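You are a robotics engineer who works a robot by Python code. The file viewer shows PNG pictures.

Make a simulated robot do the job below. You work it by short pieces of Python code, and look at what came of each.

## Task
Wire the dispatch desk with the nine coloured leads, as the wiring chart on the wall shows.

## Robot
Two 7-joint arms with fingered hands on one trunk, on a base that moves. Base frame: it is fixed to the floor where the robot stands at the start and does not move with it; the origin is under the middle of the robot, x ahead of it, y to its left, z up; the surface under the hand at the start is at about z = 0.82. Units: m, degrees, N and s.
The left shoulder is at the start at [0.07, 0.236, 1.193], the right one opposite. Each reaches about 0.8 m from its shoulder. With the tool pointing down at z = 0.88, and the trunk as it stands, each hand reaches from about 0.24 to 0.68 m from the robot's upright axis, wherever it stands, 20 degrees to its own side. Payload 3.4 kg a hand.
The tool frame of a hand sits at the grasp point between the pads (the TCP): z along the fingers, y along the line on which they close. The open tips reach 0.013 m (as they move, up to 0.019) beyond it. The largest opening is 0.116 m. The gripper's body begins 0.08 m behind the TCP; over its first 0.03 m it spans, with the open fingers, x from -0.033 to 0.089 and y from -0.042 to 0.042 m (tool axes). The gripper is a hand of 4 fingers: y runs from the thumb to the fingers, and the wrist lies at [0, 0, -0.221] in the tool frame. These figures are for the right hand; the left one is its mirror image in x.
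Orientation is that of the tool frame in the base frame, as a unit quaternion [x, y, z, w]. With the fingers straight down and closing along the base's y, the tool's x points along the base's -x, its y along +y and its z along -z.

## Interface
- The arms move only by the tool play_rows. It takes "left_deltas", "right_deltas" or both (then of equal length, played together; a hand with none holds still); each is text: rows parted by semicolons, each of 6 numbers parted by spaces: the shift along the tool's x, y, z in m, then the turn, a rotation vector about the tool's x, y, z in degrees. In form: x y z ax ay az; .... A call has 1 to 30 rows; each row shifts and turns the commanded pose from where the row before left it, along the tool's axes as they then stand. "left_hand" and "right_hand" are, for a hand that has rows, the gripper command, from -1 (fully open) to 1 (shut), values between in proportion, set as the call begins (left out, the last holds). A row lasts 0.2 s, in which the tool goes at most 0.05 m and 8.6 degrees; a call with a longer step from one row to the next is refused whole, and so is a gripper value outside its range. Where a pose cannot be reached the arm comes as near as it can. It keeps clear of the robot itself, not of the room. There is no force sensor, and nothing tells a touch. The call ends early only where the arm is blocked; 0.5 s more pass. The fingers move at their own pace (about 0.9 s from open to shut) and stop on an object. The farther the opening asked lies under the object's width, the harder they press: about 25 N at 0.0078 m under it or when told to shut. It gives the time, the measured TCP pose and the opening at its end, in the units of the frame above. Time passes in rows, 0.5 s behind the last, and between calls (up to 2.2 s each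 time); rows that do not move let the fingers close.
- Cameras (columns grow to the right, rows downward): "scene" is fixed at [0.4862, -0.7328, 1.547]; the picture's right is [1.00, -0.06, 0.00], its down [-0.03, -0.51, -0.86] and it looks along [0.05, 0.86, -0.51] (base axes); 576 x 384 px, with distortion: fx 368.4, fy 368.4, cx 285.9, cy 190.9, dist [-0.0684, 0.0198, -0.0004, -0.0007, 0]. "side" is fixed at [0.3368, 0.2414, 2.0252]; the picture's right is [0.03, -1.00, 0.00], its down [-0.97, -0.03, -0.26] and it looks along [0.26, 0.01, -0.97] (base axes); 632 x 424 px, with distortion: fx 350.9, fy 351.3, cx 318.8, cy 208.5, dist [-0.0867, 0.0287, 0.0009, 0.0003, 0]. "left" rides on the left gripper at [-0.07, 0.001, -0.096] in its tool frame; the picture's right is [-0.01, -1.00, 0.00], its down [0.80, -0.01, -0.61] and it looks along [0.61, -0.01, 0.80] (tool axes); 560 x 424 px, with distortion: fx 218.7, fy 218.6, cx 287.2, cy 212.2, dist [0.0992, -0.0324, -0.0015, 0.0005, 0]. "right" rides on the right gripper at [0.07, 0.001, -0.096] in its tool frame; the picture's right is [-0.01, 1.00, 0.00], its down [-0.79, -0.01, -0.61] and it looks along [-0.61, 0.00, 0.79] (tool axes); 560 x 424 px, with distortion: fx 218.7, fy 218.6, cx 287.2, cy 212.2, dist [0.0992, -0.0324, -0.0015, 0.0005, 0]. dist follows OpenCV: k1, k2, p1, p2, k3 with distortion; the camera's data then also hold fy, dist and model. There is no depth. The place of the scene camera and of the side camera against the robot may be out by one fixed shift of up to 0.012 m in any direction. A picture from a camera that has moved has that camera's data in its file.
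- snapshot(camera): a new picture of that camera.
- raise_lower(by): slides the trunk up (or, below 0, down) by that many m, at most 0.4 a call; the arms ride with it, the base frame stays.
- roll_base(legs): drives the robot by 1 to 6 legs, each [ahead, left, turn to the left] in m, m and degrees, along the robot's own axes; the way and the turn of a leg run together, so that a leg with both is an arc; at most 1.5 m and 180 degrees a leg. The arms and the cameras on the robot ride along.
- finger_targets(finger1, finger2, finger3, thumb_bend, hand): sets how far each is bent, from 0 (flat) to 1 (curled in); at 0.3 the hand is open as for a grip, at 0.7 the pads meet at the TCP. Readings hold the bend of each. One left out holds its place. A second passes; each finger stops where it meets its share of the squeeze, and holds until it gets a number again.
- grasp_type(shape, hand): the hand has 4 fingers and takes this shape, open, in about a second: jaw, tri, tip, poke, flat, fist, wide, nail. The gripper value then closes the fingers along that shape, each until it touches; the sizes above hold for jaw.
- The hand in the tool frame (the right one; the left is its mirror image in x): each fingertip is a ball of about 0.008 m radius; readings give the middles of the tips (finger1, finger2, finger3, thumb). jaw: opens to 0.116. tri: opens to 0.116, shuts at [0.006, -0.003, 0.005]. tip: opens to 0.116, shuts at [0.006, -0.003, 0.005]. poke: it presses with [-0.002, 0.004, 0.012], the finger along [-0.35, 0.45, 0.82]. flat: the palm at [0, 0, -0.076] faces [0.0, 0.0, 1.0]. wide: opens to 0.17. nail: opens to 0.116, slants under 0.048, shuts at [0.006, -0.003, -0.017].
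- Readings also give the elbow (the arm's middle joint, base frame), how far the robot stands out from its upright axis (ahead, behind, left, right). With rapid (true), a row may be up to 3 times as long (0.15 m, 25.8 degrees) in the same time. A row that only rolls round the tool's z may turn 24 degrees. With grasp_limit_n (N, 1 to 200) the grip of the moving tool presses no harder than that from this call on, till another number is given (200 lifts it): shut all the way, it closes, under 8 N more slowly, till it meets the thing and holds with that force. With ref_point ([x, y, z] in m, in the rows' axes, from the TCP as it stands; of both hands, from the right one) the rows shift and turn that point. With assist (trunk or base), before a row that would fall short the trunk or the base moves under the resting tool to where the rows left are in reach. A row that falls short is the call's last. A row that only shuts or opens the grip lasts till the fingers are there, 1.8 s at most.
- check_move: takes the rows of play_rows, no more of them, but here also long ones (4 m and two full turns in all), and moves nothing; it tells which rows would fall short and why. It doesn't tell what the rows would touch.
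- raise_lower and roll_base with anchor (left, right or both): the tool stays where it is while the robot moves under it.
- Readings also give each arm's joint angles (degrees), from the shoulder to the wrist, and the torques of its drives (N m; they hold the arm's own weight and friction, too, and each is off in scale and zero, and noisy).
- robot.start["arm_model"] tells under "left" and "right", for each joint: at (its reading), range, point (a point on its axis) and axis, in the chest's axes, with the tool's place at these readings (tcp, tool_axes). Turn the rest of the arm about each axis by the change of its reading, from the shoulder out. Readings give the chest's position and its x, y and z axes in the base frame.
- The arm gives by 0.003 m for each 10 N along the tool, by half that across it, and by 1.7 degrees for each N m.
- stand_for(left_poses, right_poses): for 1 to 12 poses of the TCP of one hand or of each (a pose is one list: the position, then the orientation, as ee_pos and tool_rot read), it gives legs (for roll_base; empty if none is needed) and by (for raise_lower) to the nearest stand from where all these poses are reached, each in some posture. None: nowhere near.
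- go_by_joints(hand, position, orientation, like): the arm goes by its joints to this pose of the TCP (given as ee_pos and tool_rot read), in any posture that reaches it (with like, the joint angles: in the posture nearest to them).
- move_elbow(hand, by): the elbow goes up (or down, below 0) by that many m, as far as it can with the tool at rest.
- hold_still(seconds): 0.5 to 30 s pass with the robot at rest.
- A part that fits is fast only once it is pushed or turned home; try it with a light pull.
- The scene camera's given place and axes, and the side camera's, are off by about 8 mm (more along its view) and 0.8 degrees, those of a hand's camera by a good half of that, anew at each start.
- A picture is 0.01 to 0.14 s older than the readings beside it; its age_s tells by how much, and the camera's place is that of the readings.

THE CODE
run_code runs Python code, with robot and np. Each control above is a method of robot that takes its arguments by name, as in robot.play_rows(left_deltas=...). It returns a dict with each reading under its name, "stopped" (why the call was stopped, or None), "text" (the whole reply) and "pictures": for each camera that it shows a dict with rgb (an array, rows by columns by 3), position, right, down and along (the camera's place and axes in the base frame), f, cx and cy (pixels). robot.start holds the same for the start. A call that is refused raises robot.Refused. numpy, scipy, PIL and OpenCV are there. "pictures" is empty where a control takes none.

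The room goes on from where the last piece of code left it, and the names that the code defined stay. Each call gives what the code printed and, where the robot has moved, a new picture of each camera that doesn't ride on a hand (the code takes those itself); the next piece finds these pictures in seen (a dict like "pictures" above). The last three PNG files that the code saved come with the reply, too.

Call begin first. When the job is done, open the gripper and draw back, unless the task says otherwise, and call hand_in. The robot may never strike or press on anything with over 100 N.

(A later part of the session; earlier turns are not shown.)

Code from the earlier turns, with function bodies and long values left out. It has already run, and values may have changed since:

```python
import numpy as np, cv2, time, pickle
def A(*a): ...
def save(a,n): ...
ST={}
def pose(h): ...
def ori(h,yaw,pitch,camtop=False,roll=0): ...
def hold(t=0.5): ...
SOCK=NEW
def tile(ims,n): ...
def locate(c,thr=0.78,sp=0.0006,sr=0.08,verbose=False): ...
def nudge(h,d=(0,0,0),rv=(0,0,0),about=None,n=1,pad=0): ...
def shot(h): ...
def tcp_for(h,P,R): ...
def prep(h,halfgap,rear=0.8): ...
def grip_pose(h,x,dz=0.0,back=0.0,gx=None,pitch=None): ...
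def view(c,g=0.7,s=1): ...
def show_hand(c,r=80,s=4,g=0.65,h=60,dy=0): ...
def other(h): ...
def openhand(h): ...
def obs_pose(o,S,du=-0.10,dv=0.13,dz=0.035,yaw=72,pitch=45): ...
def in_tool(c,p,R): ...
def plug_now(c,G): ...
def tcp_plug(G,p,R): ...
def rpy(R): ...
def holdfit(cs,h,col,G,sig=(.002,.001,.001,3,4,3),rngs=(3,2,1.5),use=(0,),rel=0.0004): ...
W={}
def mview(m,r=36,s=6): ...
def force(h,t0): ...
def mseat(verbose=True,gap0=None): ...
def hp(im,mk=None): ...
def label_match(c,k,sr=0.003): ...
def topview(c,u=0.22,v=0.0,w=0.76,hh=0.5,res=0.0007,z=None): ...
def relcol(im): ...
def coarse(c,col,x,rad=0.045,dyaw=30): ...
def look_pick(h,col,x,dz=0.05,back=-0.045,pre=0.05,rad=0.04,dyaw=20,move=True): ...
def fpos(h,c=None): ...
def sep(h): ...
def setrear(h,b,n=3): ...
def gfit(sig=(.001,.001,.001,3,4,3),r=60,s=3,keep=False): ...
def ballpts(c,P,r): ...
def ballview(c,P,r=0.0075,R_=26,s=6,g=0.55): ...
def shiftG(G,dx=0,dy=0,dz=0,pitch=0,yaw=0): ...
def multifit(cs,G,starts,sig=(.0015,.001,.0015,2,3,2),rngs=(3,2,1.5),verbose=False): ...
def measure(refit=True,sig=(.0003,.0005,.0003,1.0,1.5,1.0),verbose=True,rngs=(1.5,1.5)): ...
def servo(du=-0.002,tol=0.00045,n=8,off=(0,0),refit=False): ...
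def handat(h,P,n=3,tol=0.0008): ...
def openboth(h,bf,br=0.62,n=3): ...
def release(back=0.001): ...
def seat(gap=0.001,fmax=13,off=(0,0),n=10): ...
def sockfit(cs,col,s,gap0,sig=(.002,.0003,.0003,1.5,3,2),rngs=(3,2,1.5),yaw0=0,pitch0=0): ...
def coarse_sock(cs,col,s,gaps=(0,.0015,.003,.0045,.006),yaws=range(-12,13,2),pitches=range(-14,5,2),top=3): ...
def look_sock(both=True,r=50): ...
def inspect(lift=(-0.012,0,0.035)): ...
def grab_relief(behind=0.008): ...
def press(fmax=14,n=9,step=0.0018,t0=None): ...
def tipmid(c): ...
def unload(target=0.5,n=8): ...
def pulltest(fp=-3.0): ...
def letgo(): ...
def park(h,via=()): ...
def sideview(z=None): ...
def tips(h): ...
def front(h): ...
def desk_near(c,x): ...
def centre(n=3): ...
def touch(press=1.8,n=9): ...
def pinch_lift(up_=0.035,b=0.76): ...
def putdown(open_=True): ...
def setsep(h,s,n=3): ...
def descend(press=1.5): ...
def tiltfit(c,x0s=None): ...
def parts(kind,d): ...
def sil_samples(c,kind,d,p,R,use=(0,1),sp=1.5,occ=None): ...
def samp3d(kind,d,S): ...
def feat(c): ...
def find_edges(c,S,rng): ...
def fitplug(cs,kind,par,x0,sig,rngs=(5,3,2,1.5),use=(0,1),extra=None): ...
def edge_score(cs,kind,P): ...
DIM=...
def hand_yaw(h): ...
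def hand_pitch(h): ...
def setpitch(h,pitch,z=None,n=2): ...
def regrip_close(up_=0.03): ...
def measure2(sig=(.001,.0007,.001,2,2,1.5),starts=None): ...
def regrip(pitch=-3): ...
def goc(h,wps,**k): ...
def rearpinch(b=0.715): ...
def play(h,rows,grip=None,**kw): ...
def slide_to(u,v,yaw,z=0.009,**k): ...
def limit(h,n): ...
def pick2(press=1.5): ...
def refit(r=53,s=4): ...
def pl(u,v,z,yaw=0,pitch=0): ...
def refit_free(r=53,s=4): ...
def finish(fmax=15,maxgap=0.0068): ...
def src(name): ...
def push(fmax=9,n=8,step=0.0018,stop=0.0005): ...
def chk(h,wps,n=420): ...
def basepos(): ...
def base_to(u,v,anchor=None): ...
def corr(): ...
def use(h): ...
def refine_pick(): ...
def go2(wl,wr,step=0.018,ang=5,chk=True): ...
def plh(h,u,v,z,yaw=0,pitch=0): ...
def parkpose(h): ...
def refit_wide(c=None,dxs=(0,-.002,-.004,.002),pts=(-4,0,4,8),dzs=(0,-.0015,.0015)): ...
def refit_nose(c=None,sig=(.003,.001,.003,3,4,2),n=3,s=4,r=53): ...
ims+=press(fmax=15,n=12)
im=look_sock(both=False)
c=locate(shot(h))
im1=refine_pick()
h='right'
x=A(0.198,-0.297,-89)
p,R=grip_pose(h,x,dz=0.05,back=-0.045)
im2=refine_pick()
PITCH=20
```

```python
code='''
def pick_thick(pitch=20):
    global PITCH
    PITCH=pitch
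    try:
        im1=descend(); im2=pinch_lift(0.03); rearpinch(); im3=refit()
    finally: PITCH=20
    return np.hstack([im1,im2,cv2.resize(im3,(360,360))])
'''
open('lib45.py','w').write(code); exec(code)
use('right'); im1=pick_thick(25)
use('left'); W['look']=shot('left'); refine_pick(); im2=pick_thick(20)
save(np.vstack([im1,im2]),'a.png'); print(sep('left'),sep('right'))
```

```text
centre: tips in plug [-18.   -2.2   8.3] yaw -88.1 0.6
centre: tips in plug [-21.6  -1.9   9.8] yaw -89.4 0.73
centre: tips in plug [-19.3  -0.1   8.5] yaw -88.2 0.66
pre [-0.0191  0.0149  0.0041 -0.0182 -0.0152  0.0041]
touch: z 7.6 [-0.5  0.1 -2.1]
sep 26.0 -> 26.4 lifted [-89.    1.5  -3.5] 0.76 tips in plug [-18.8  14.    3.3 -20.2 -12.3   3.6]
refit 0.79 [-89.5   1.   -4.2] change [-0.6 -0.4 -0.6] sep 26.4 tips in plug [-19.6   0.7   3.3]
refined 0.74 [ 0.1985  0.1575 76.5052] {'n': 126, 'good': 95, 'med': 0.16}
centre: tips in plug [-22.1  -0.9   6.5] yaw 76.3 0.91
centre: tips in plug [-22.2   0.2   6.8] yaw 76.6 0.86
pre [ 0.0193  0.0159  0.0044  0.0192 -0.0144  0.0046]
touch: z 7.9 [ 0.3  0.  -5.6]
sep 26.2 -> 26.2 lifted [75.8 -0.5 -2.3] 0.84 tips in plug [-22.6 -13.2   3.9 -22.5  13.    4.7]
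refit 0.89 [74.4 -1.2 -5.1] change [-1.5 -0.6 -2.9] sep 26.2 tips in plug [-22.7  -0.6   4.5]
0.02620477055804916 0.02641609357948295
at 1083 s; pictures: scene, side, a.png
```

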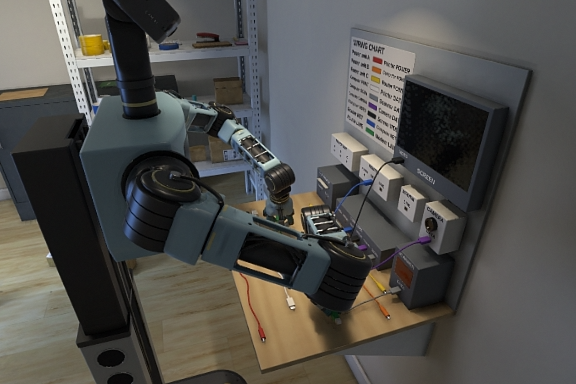

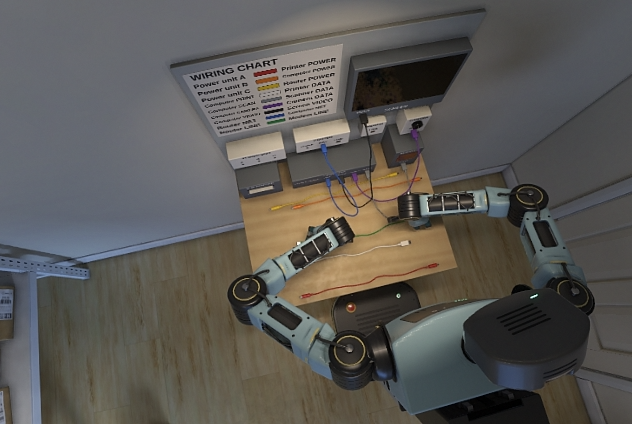

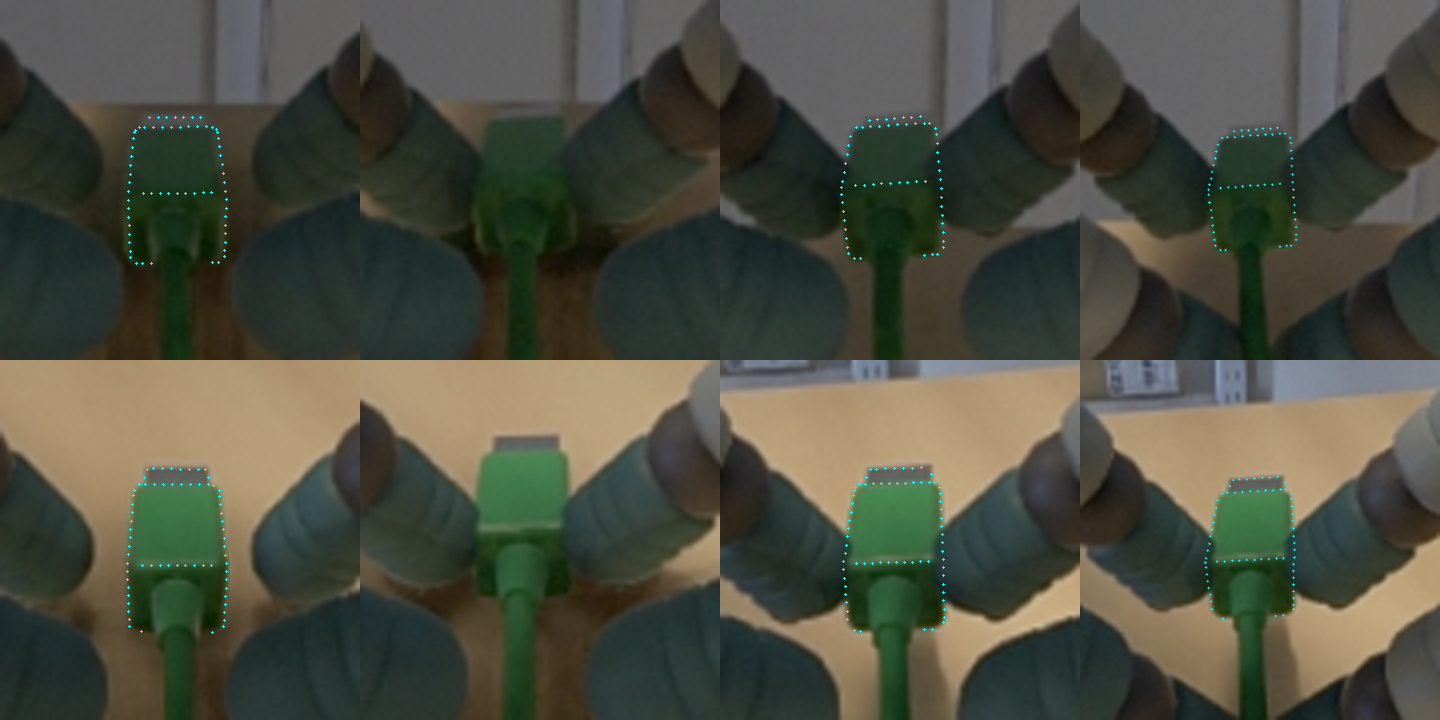

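```python
go2([plh('left',0.2,0.14,0.90,70),plh('left',0.22,0.11,0.98,55),plh('left',0.25,0.08,1.0,40)],
    [plh('right',0.195,-0.28,0.90,-80),plh('right',0.22,-0.22,0.99,-40),plh('right',0.31,-0.17,1.02,0)])
ims=[]
for h in('left','right'):
    use(h); im=refit(); ims.append(np.hstack([view(shot(h)),im]))
save(np.vstack(ims),'a.png')
```

```text
refit 0.88 [42.1  0.   1.5] change [1.9 0.1 1.3] sep 26.2 tips in plug [-22.8  -0.3   4.6]
refit 0.85 [-0.2 -0.1  0.1] change [-0.3  0.1 -0.2] sep 26.4 tips in plug [-19.5   0.4   3.3]
at 1088 s; pictures: scene, side, a.png
```

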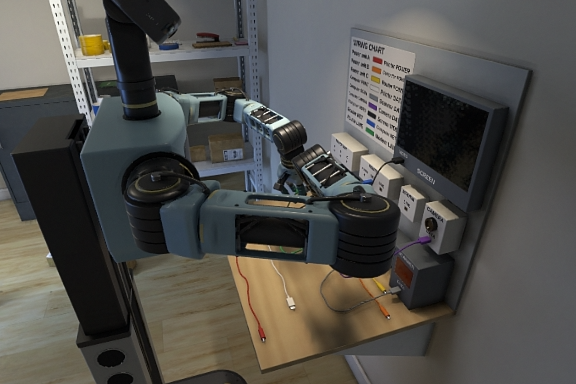

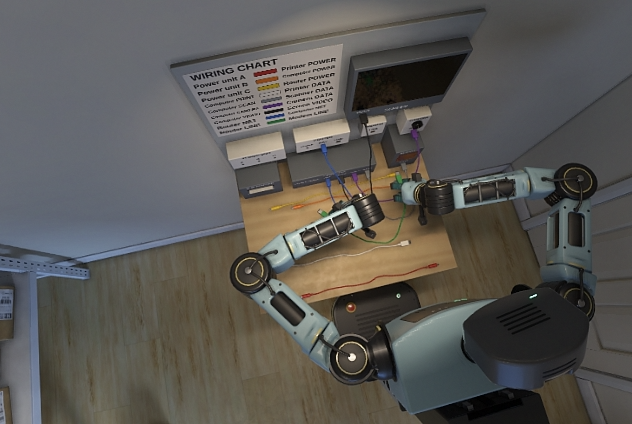

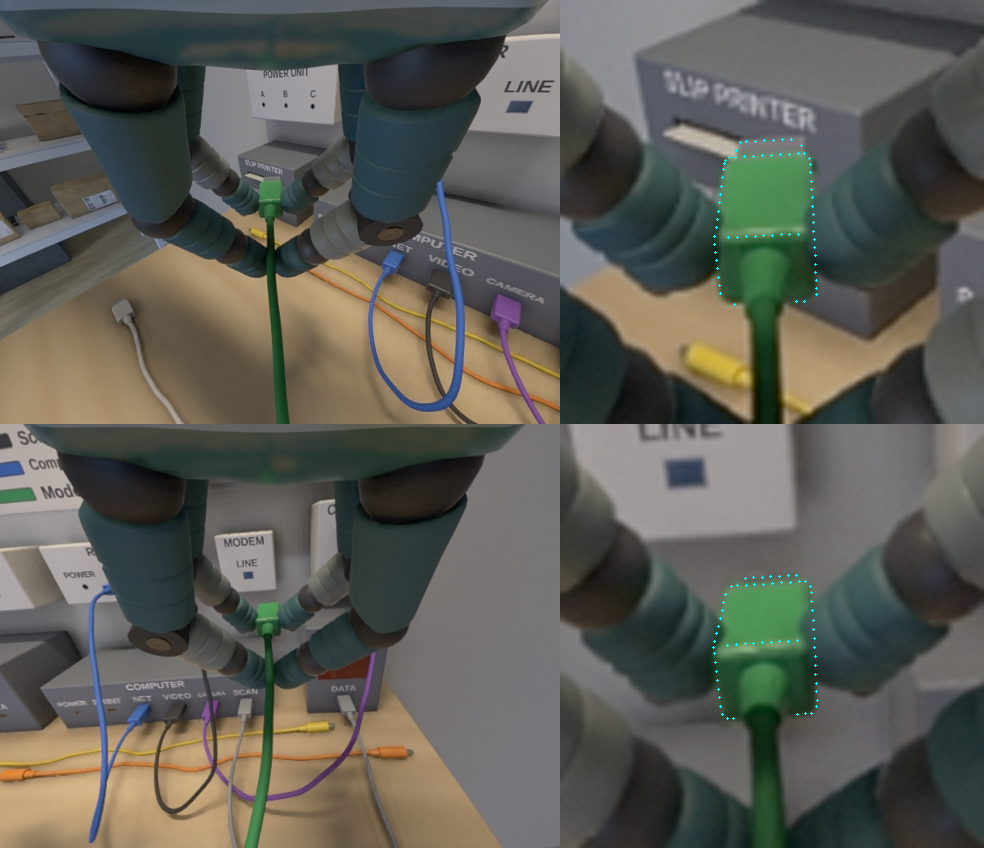

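```python
use('right'); h='right'; W['s']='mline'; S=SOCK['mline']
go2([plh('left',0.26,0.07,1.0,35)],[pl(0.425,-0.163,1.014)],step=0.015)
t0=A(ST['right_joint torques']); c1=shot(h)
go2([None],[pl(S[0]-0.03,S[1],S[2])],step=0.008); print(force(h,t0).round(1))
im=refit(); G=refit_free(); c=locate(shot(h)); print(c['labels'],c['corr'])
save(np.hstack([view(c1),view(c),im]),'a.png')
```

```text
[-0.1  0.2  0.4]
refit 0.76 [-0.4 -0.8 -0.2] change [-0.3 -0.6 -0.2] sep 26.4 tips in plug [-19.5   0.4   3.5]
free 0.80 [-0.7 -1.6 -0.7] tips in plug [-21.    0.1   4.3] 28 37
['cam', 'ccam', 'cnet', 'mline', 'rnet', 'scan'] [ 0.0011 -0.0001  0.0003]
at 1093 s; pictures: scene, side, a.png
```

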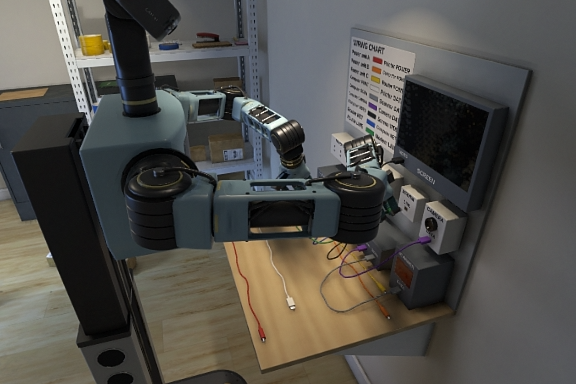

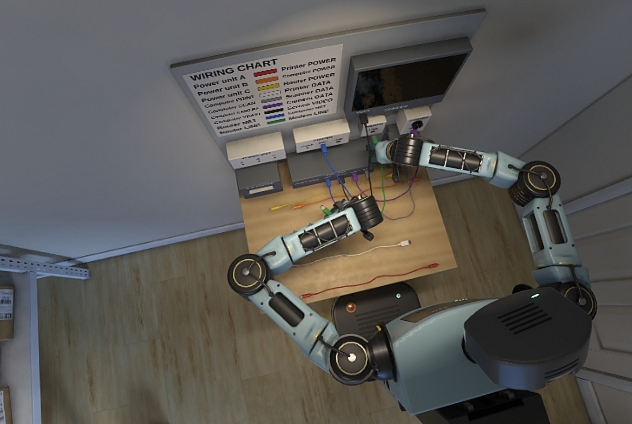

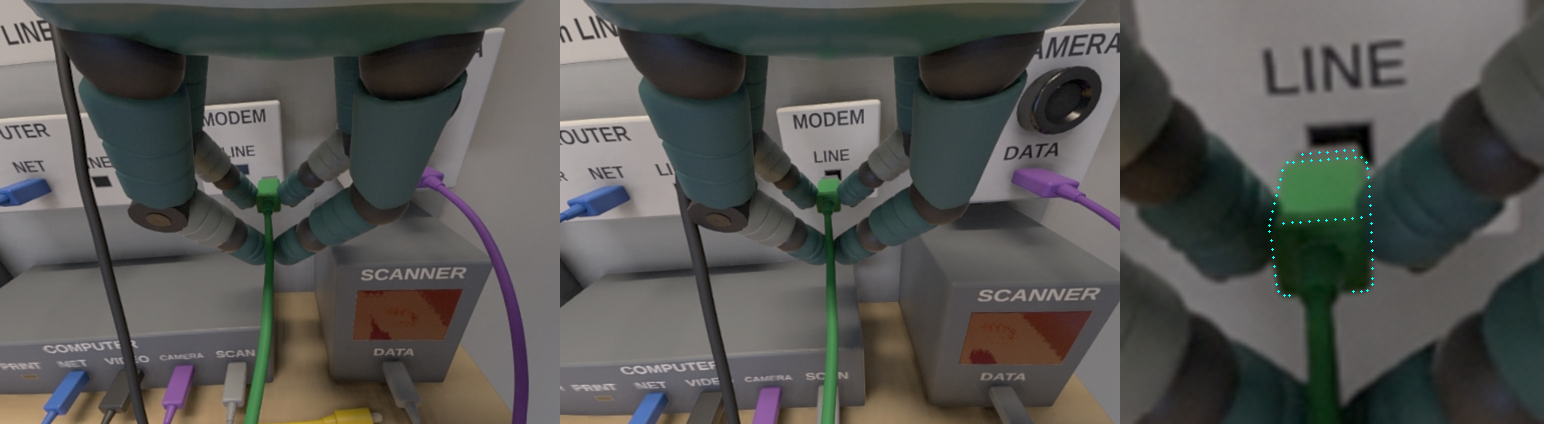

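```python
W['G']=(0.7*W['G'][0]+0.3*G[0],W['G'][1])
m=servo(); save(mview(m,s=6),'b.png')
save(push(fmax=13,n=12),'a.png')
```

```text
servo [[-16.6, 1.8, 1.1], [-2.9, -0.2, -0.3]]
tip [-2.9 -0.2 -0.2] gap 14.9 ypr [-0.5 -0.7 -0.3] dG [ 0.   0.  -0.  -0.1 -0.2 -0.1] 28/37 5 
tip [-1.6  0.1  0.2] gap 13.6 ypr [-0.6 -0.9 -0.2] dG [ 0.   0.  -0.  -0.  -0.2 -0.2] 31/37 6 F [ 0.7 -0.1 -1. ] sep 26.4
tip [0.1 0.2 0.3] gap 11.9 ypr [-0.8 -1.3 -0.1] dG [-0.2 -0.  -0.   0.1 -0.6 -0.4] 30/37 5 F [ 3.1  0.2 -0.7] sep 26.4
tip [ 1.1 -0.   0.5] gap 10.9 ypr [-1.4 -0.9 -0. ] dG [-0.1 -0.1 -0.   0.   0.4 -0.6] 32/38 6 F [3.1 0.4 0.1] sep 26.4
tip [ 1.9 -0.1  0.5] gap 10.1 ypr [-1.9 -1.5  0.1] dG [-0.   0.1 -0.   0.1 -0.6 -0.5] 33/38 5 F [ 4.6  0.6 -0.3] sep 26.4
tip [ 4.1 -0.2  0.3] gap 7.9 ypr [-2.4 -1.8  0.1] dG [ 0.1 -0.  -0.   0.  -0.4 -0.5] 31/38 6 F [ 5.9  1.3 -1.8] sep 26.4
tip [ 4.8 -0.3  0.2] gap 7.2 ypr [-2.7 -0.3  0.2] dG [-0.2 -0.1 -0.1  0.   1.5 -0.3] 32/36 5 F [ 7.   0.9 -0.8] sep 26.4
tip [ 5.8 -0.4  0.1] gap 6.1 ypr [-2.9  0.6 -0. ] dG [-0.2  0.  -0.  -0.2  0.9 -0.1] 32/36 5 F [ 8.5  0.9 -0.7] sep 26.4
tip [ 8.3  0.6 -0.3] gap 3.7 ypr [-3.3  0.9  0.3] dG [-1.6  0.2 -0.2  0.3  0.3 -0.3] 18/18 2 F [ 2.5 -0.1  0.7] sep 18.6
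slip -2.2
at 1098 s; pictures: scene, side, b.png, a.png
```

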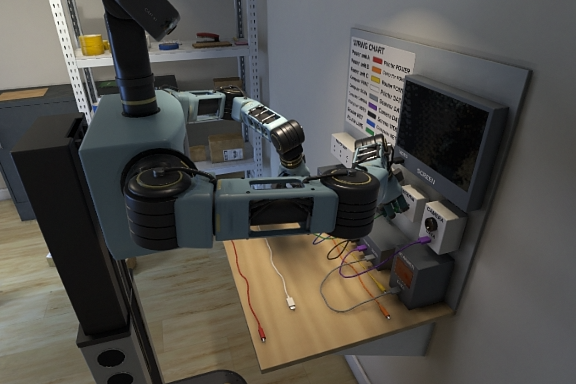

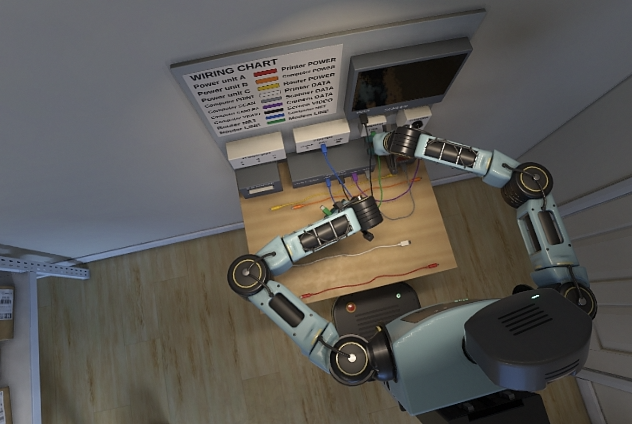

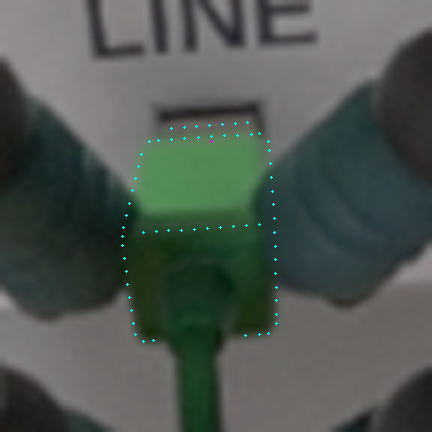

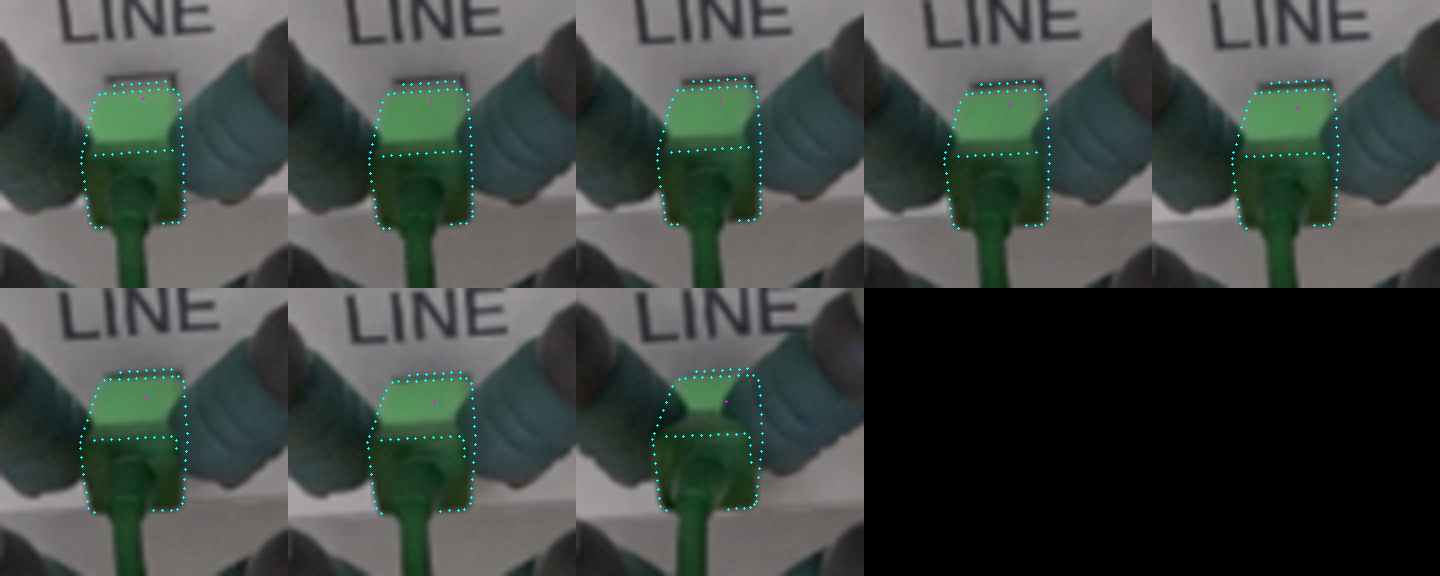

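```python
im,ok=finish(maxgap=0.009); print(ok,'left sep',sep('left')); save(im,'a.png'); save(view(shot(h)),'b.png')
```

```text
in socket: gap 3.4 ypr [-5.9 -0.3 -0.7] {'n': 73, 'good': 56, 'med': 0.17} 0.78
relief: tipmid [-38.4   1.9   0.2] sep 18.6
centred: tipmid [-38.4   0.8  -0.2] sep 18.6
  press tipmid [-38.5   0.8   0. ] F [ 5.3  1.3 -1.1] sep 18.6
  press tipmid [-38.3   0.9   0. ] F [ 8.4  1.4 -2.1] sep 18.6
  press tipmid [-36.8   0.5  -0.1] F [11.8  1.3 -1.5] sep 18.6
  press tipmid [-33.6   0.4   0. ] F [10.1  1.9 -2.1] sep 18.1
  press tipmid [-33.    0.3   0.8] F [10.2  1.6 -0.8] sep 18.1
  press tipmid [-32.8   0.2   0.8] F [12.9  1.7 -1.1] sep 18.1
  press tipmid [-32.5   0.3   0.9] F [18.1  1.9 -0.4] sep 18.1
pull: u -33.6 -> -34.4 at F -4.3
pressed again: u -32.9 F 11.6
in socket: gap 0.1 ypr [-0.1 -2.1  0.2] {'n': 58, 'good': 54, 'med': 0.14} 0.9
True left sep 0.02620477055804916
at 1119 s; pictures: scene, side, a.png, b.png
```

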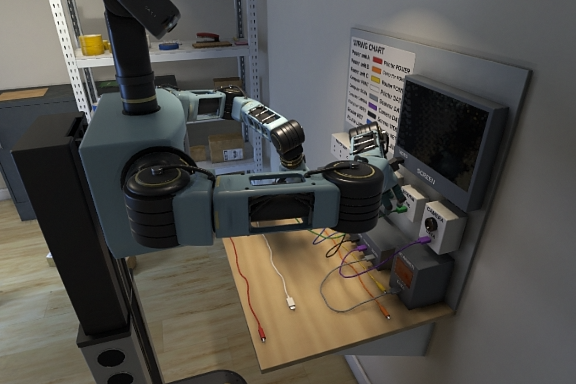

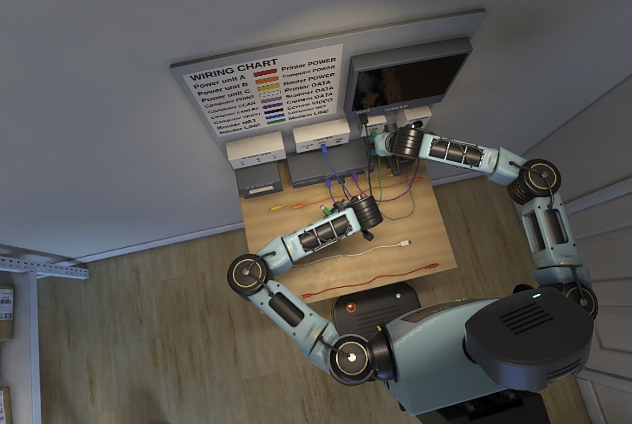

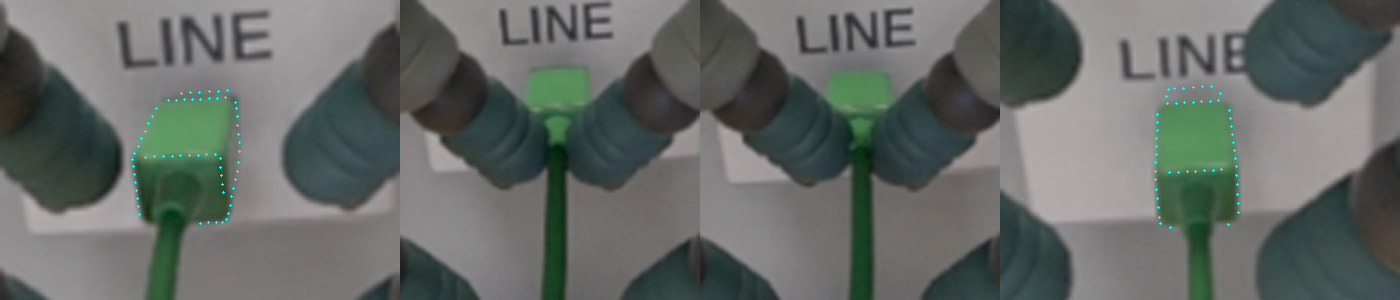

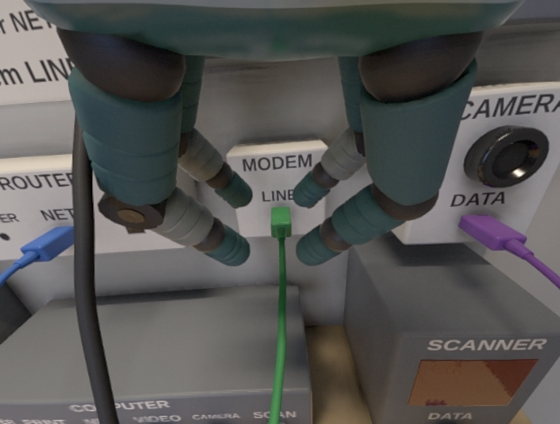

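```python
p,R=pose(h)
goc(h,[(p+A(-0.012,-0.035,0.008),R),(p+A(-0.06,-0.05,0.012),R),(p+A(-0.13,-0.09,0.015),R)],step=0.012)
goc(h,[(A(0.24,-0.40,1.07),ori(h,0,14)),parkpose(h)]); hold()
use('left'); h='left'; W['s']='rline'; S=SOCK['rline']
goc(h,[pl(0.30,0.03,1.03,15),pl(0.36,0.005,1.035,0)],step=0.015,ang=5); hold()
im=refit(); c=locate(shot(h)); print(c['labels'],c['corr']); save(np.hstack([view(c),im]),'a.png')
```

```text
refit 0.81 [-0.2  2.3  0.6] change [-0.4  2.3  0.5] sep 26.2 tips in plug [-23.2  -0.4   4.1]
['B', 'ccam', 'cscan', 'pdata', 'rline', 'rnet', 'scan'] [ 0.0005  0.0001 -0.0001]
at 1130 s; pictures: scene, side, a.png
```

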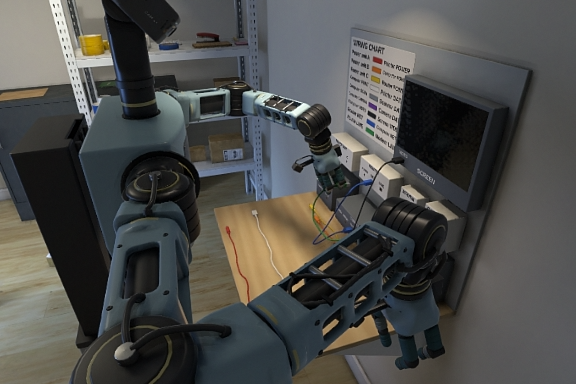

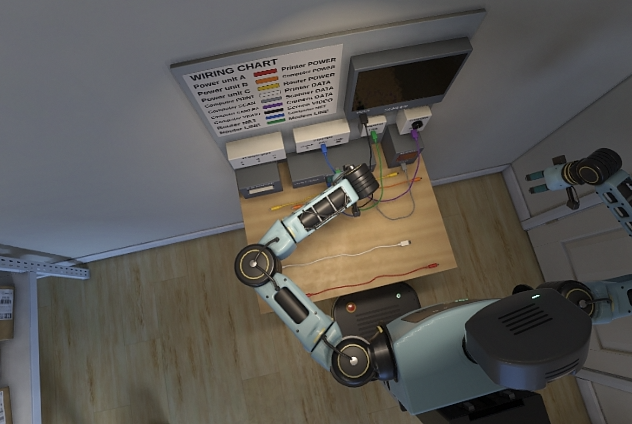

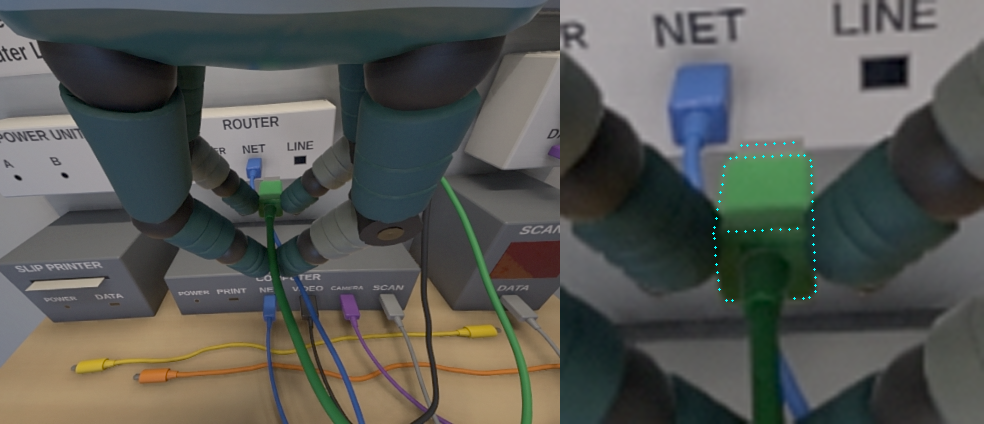

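```python
im0=refit_nose(c)
goc(h,[pl(0.41,-0.012,1.028),pl(S[0]-0.03,S[1],S[2]+0.002)],step=0.012); hold()
im=refit(); G=refit_free(); m=servo(); c=shot(h)
save(np.hstack([view(c),im0,cv2.resize(mview(m,s=6),(424,424))]),'a.png')
```

```text
nosefit [-1.2 -1.3 -0.6] theta 17.5 tips in plug [-26.6  -1.    7.1] 43 50 0.81 sep 26.2
refit 0.78 [-0.7 -0.6 -0.6] change [-0.4 -0.4 -0.3] sep 26.2 tips in plug [-26.5  -1.2   7.3]
free 0.80 [-0.9 -0.5 -0.4] tips in plug [-26.4  -1.2   7.2] 34 39
servo [[-19.0, -1.6, 3.4], [-4.2, 0.3, 0.4], [-1.7, -0.2, -0.1]]
tip [-1.7 -0.2  0.1] gap 13.7 ypr [-0.8 -0.7 -0.6] dG [ 0.   0.   0.1 -0.1 -0.2 -0.1] 33/40 6
at 1134 s; pictures: scene, side, a.png
```

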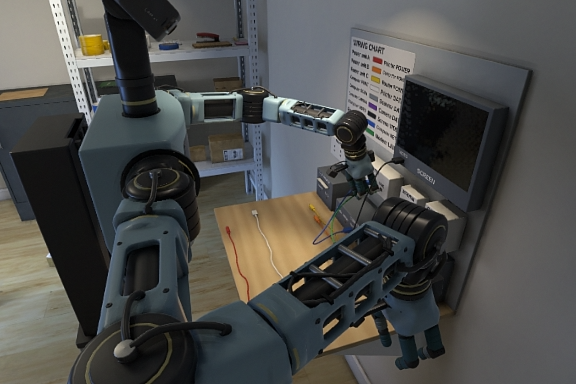

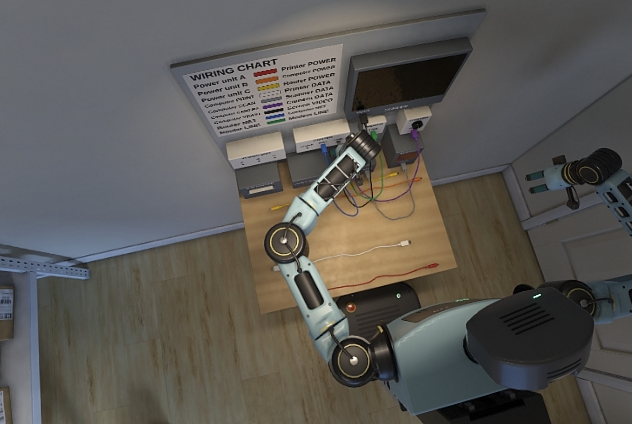

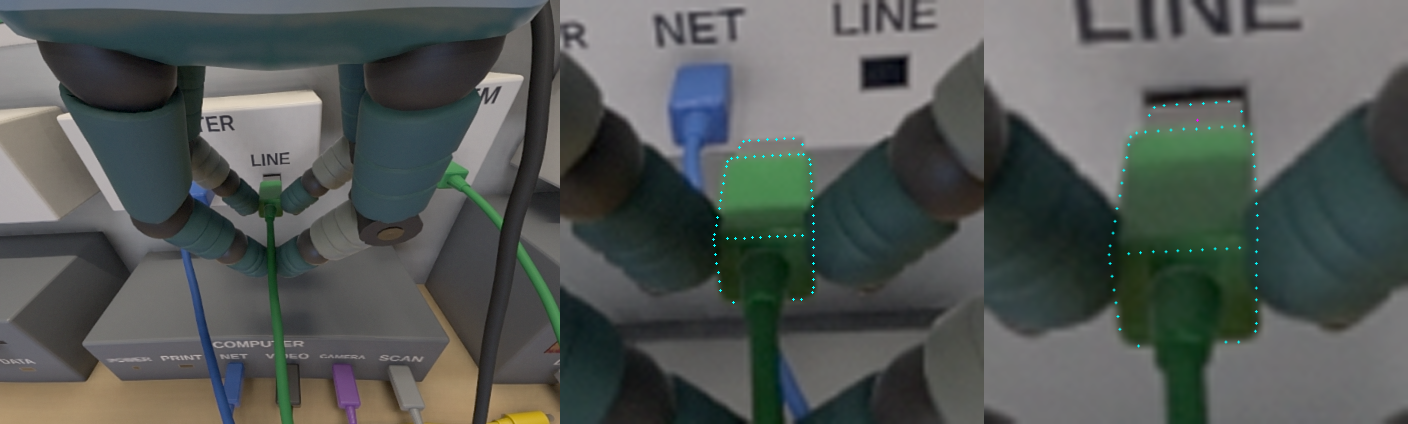

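```python
W['G']=shiftG(W['G'],dx=-0.0034,dz=0.0025,pitch=0)
im=refit(); m=servo(); save(np.hstack([im,cv2.resize(mview(m,s=6),(424,424))]),'a.png')
```

```text
refit 0.81 [-0.   2.2 -0.4] change [0.7 2.8 0.1] sep 26.2 tips in plug [-23.3  -0.6   4.5]
servo [[-5.2, -0.2, 1.0], [-1.9, -0.6, -0.3], [-1.8, 0.1, -0.6], [-1.7, -0.6, -0.5], [-2.4, -0.5, 0.2], [-2.6, 0.8, 0.7], [-2.1, 1.1, 0.2], [-2.1, -0.7, -0.6]]
tip [-2.5 -0.1  0.7] gap 14.5 ypr [ 0.1 -0.1 -0. ] dG [-0.  -0.  -0.   0.1 -0.2  0.1] 30/38 5
at 1138 s; pictures: scene, side, a.png
```

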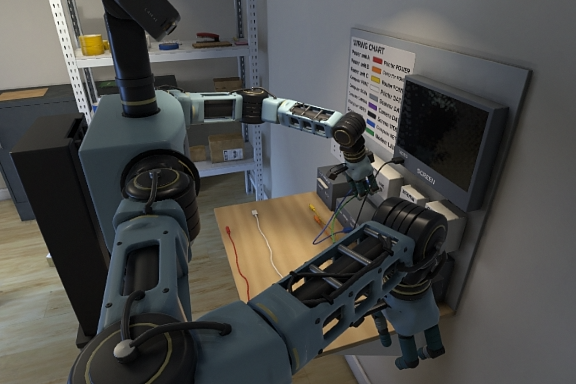

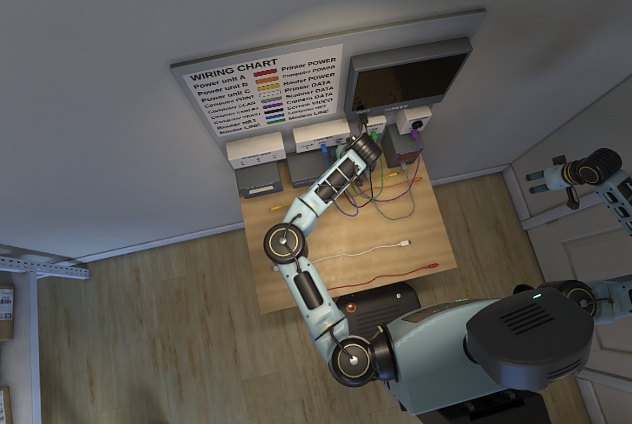

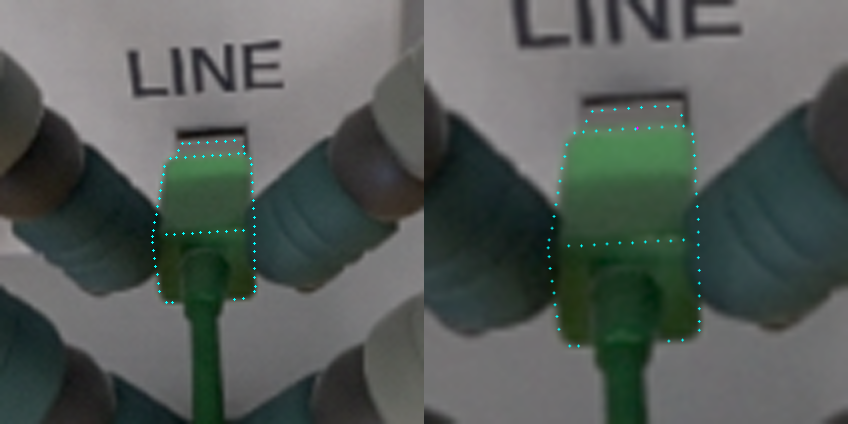

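```python
nudge(h,(0.0005,0,-0.0008),pad=1)
save(push(fmax=13,n=12),'a.png')
```

```text
tip [-0.   0.9  0.6] gap 12.0 ypr [ 0.2 -0.2 -0. ] dG [ 0.  -0.  -0.   0.  -0.3  0.2] 31/39 5 F [-0.8  0.2  1.3] sep 26.2
tip [ 1.6  0.1 -0. ] gap 10.4 ypr [0.9 0.6 0.3] dG [-0.2  0.1 -0.1  0.3  0.4  0.9] 29/37 4 F [ 1.3 -0.8 -0.2] sep 25.2
tip [ 2.5  0.4 -0.1] gap 9.5 ypr [0.5 0.1 0.7] dG [ 0.1 -0.1 -0.   0.4 -0.5 -0.4] 28/37 4 F [ 2.8 -0.7 -0.6] sep 25.2
tip [ 3.7  0.3 -0.2] gap 8.3 ypr [ 0.7 -0.1  0.7] dG [-0.2  0.1 -0.   0.  -0.3  0.2] 29/37 4 F [ 2.2 -0.5  1.8] sep 25.2
tip [6.3 0.5 0. ] gap 5.7 ypr [ 0.3 -0.2  0.8] dG [-0.1 -0.  -0.   0.1 -0.1 -0.3] 28/37 4 F [ 4.3 -0.7 -0.2] sep 25.2
tip [ 6.8  0.3 -0.2] gap 5.2 ypr [ 0.4 -0.   0.8] dG [-0.1  0.1 -0.   0.   0.2  0.1] 28/37 4 F [ 6.3 -1.5 -1.5] sep 25.2
tip [ 7.7  0.4 -0.3] gap 4.3 ypr [0.5 0.2 0.5] dG [-0.3  0.  -0.1 -0.2  0.1  0.1] 27/36 4 F [ 7.7 -1.7 -0.7] sep 25.2
tip [ 8.8 -0.  -0.4] gap 3.2 ypr [1.6 0.7 0.1] dG [-2.   0.1 -0.2 -0.5  0.5  1.1] 29/39 4 F [ 5.4 -1.5  1.2] sep 25.7
tip [ 9.1  0.2 -0.5] gap 2.9 ypr [ 1.9  0.7 -0.5] dG [-1.  -0.  -0.1 -0.6 -0.   0.3] 30/40 4 F [ 6.5 -1.4  0.1] sep 25.7
tip [ 8.9  0.3 -0. ] gap 3.1 ypr [ 1.8  0.1 -0.6] dG [-2.2  0.  -0.1 -0.1 -0.6 -0.2] 29/40 4 F [ 6.5 -1.4  1.5] sep 25.7
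slip -6.1
at 1144 s; pictures: scene, side, a.png
```

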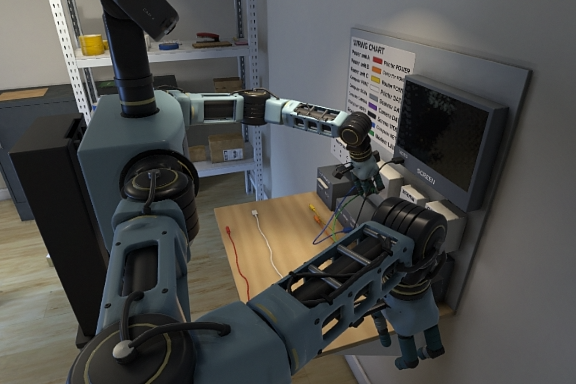

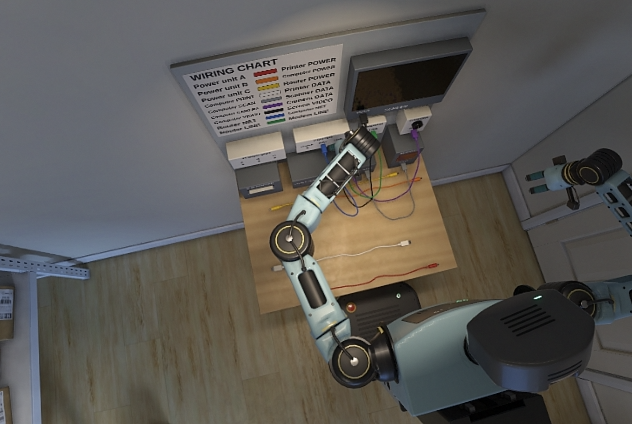

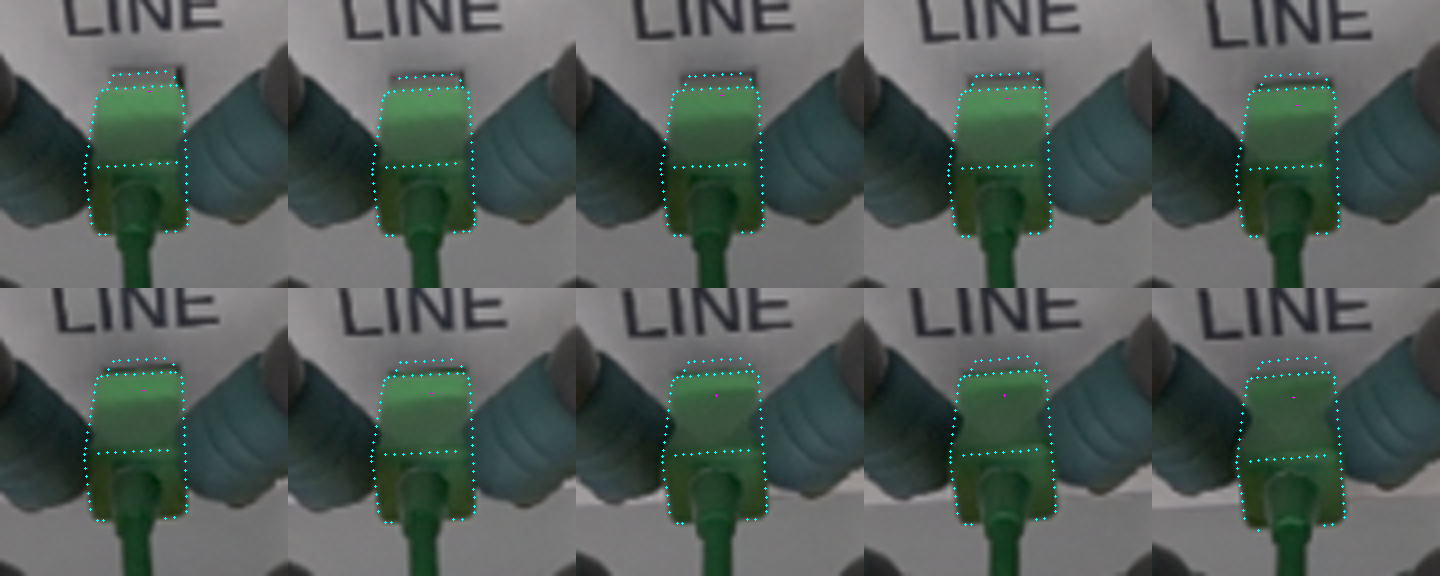

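```python
im,ok=finish(maxgap=0.009); print(ok); save(im,'a.png'); save(view(shot(h)),'b.png')
```

```text
in socket: gap 5.2 ypr [ 1.4  1.7 -0.1] {'n': 73, 'good': 62, 'med': 0.11} 0.84
relief: tipmid [-40.4  -0.9   2.3] sep 17.5
centred: tipmid [-40.6   0.    0.2] sep 16.9
  press tipmid [-40.5   0.6   0.7] F [1.5 0.2 1.6] sep 16.9
  press tipmid [-39.9   0.8   1.4] F [ 8.1 -1.8 -0.5] sep 16.9
  press tipmid [-38.8   1.2   1.1] F [ 9.8 -2.   0.4] sep 16.9
  press tipmid [-38.1   1.1   0.1] F [12.7 -3.2 -0.5] sep 16.9
  press tipmid [-34.6  -0.5  -0.3] F [ 9.9 -2.4  0.3] sep 16.9
  press tipmid [-34.5  -0.3   0.2] F [11.1 -2.4 -0.6] sep 16.9
  press tipmid [-34.   -0.4   0.7] F [14.8 -3.4  0.1] sep 16.9
  press tipmid [-32.4  -0.4   2.5] F [15.8 -3.8 -2.7] sep 16.5
pull: u -33.8 -> -33.8 at F -3.2
pressed again: u -32.8 F 13.0
in socket: gap 0.8 ypr [-0.1 -1.4  0.1] {'n': 63, 'good': 59, 'med': 0.06} 0.89
True
at 1167 s; pictures: scene, side, a.png, b.png
```

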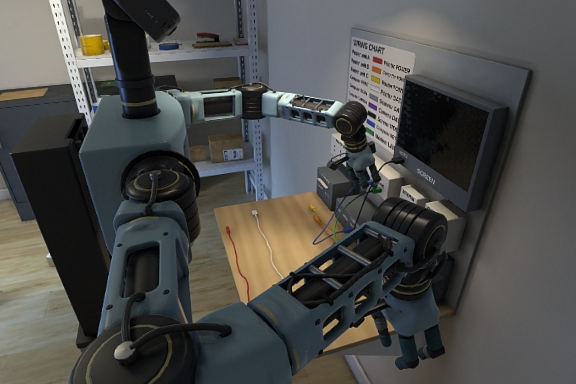

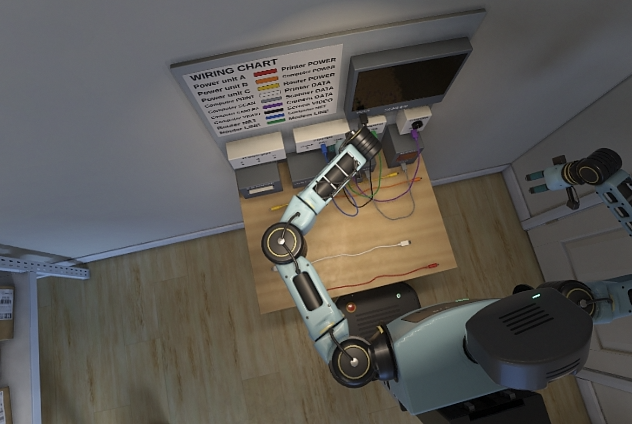

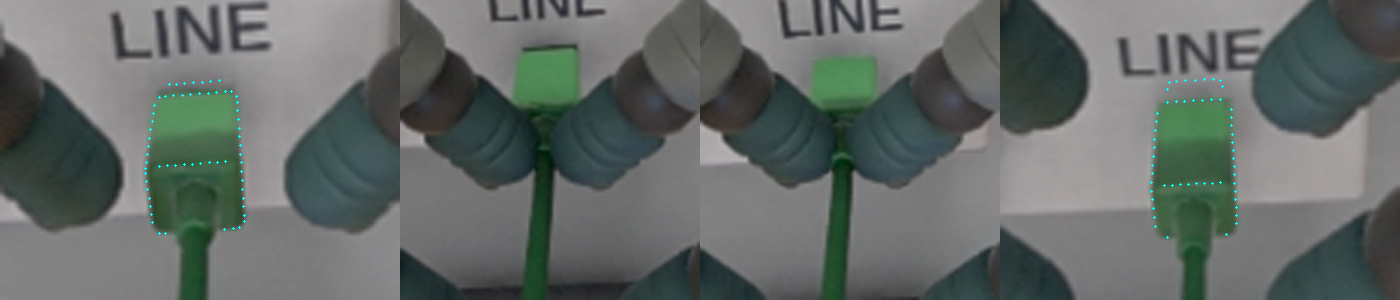

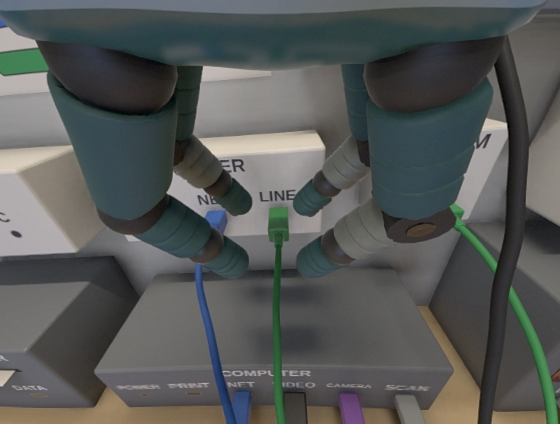

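```python
h='left'; p,R=pose(h)
goc(h,[(p+A(-0.012,0.03,0.012),R),(p+A(-0.07,0.05,0.018),R),(p+A(-0.14,0.12,0.02),ori(h,0,15)),parkpose(h)],step=0.018); hold()
p,R=pose('right'); goc('right',[(p+A(-0.0,0,0.02),R)])
print(pose('left')[0],pose('right')[0])
base_to(-0.2,0.15)
save(topview(sideview(),v=0.05,w=0.86),'a.png')
```

```text
[0.176  0.2884 1.0819] [ 0.1776 -0.5484  1.1036]
base [-0.2     0.1525  0.1   ]
at 1178 s; pictures: scene, side, a.png
```

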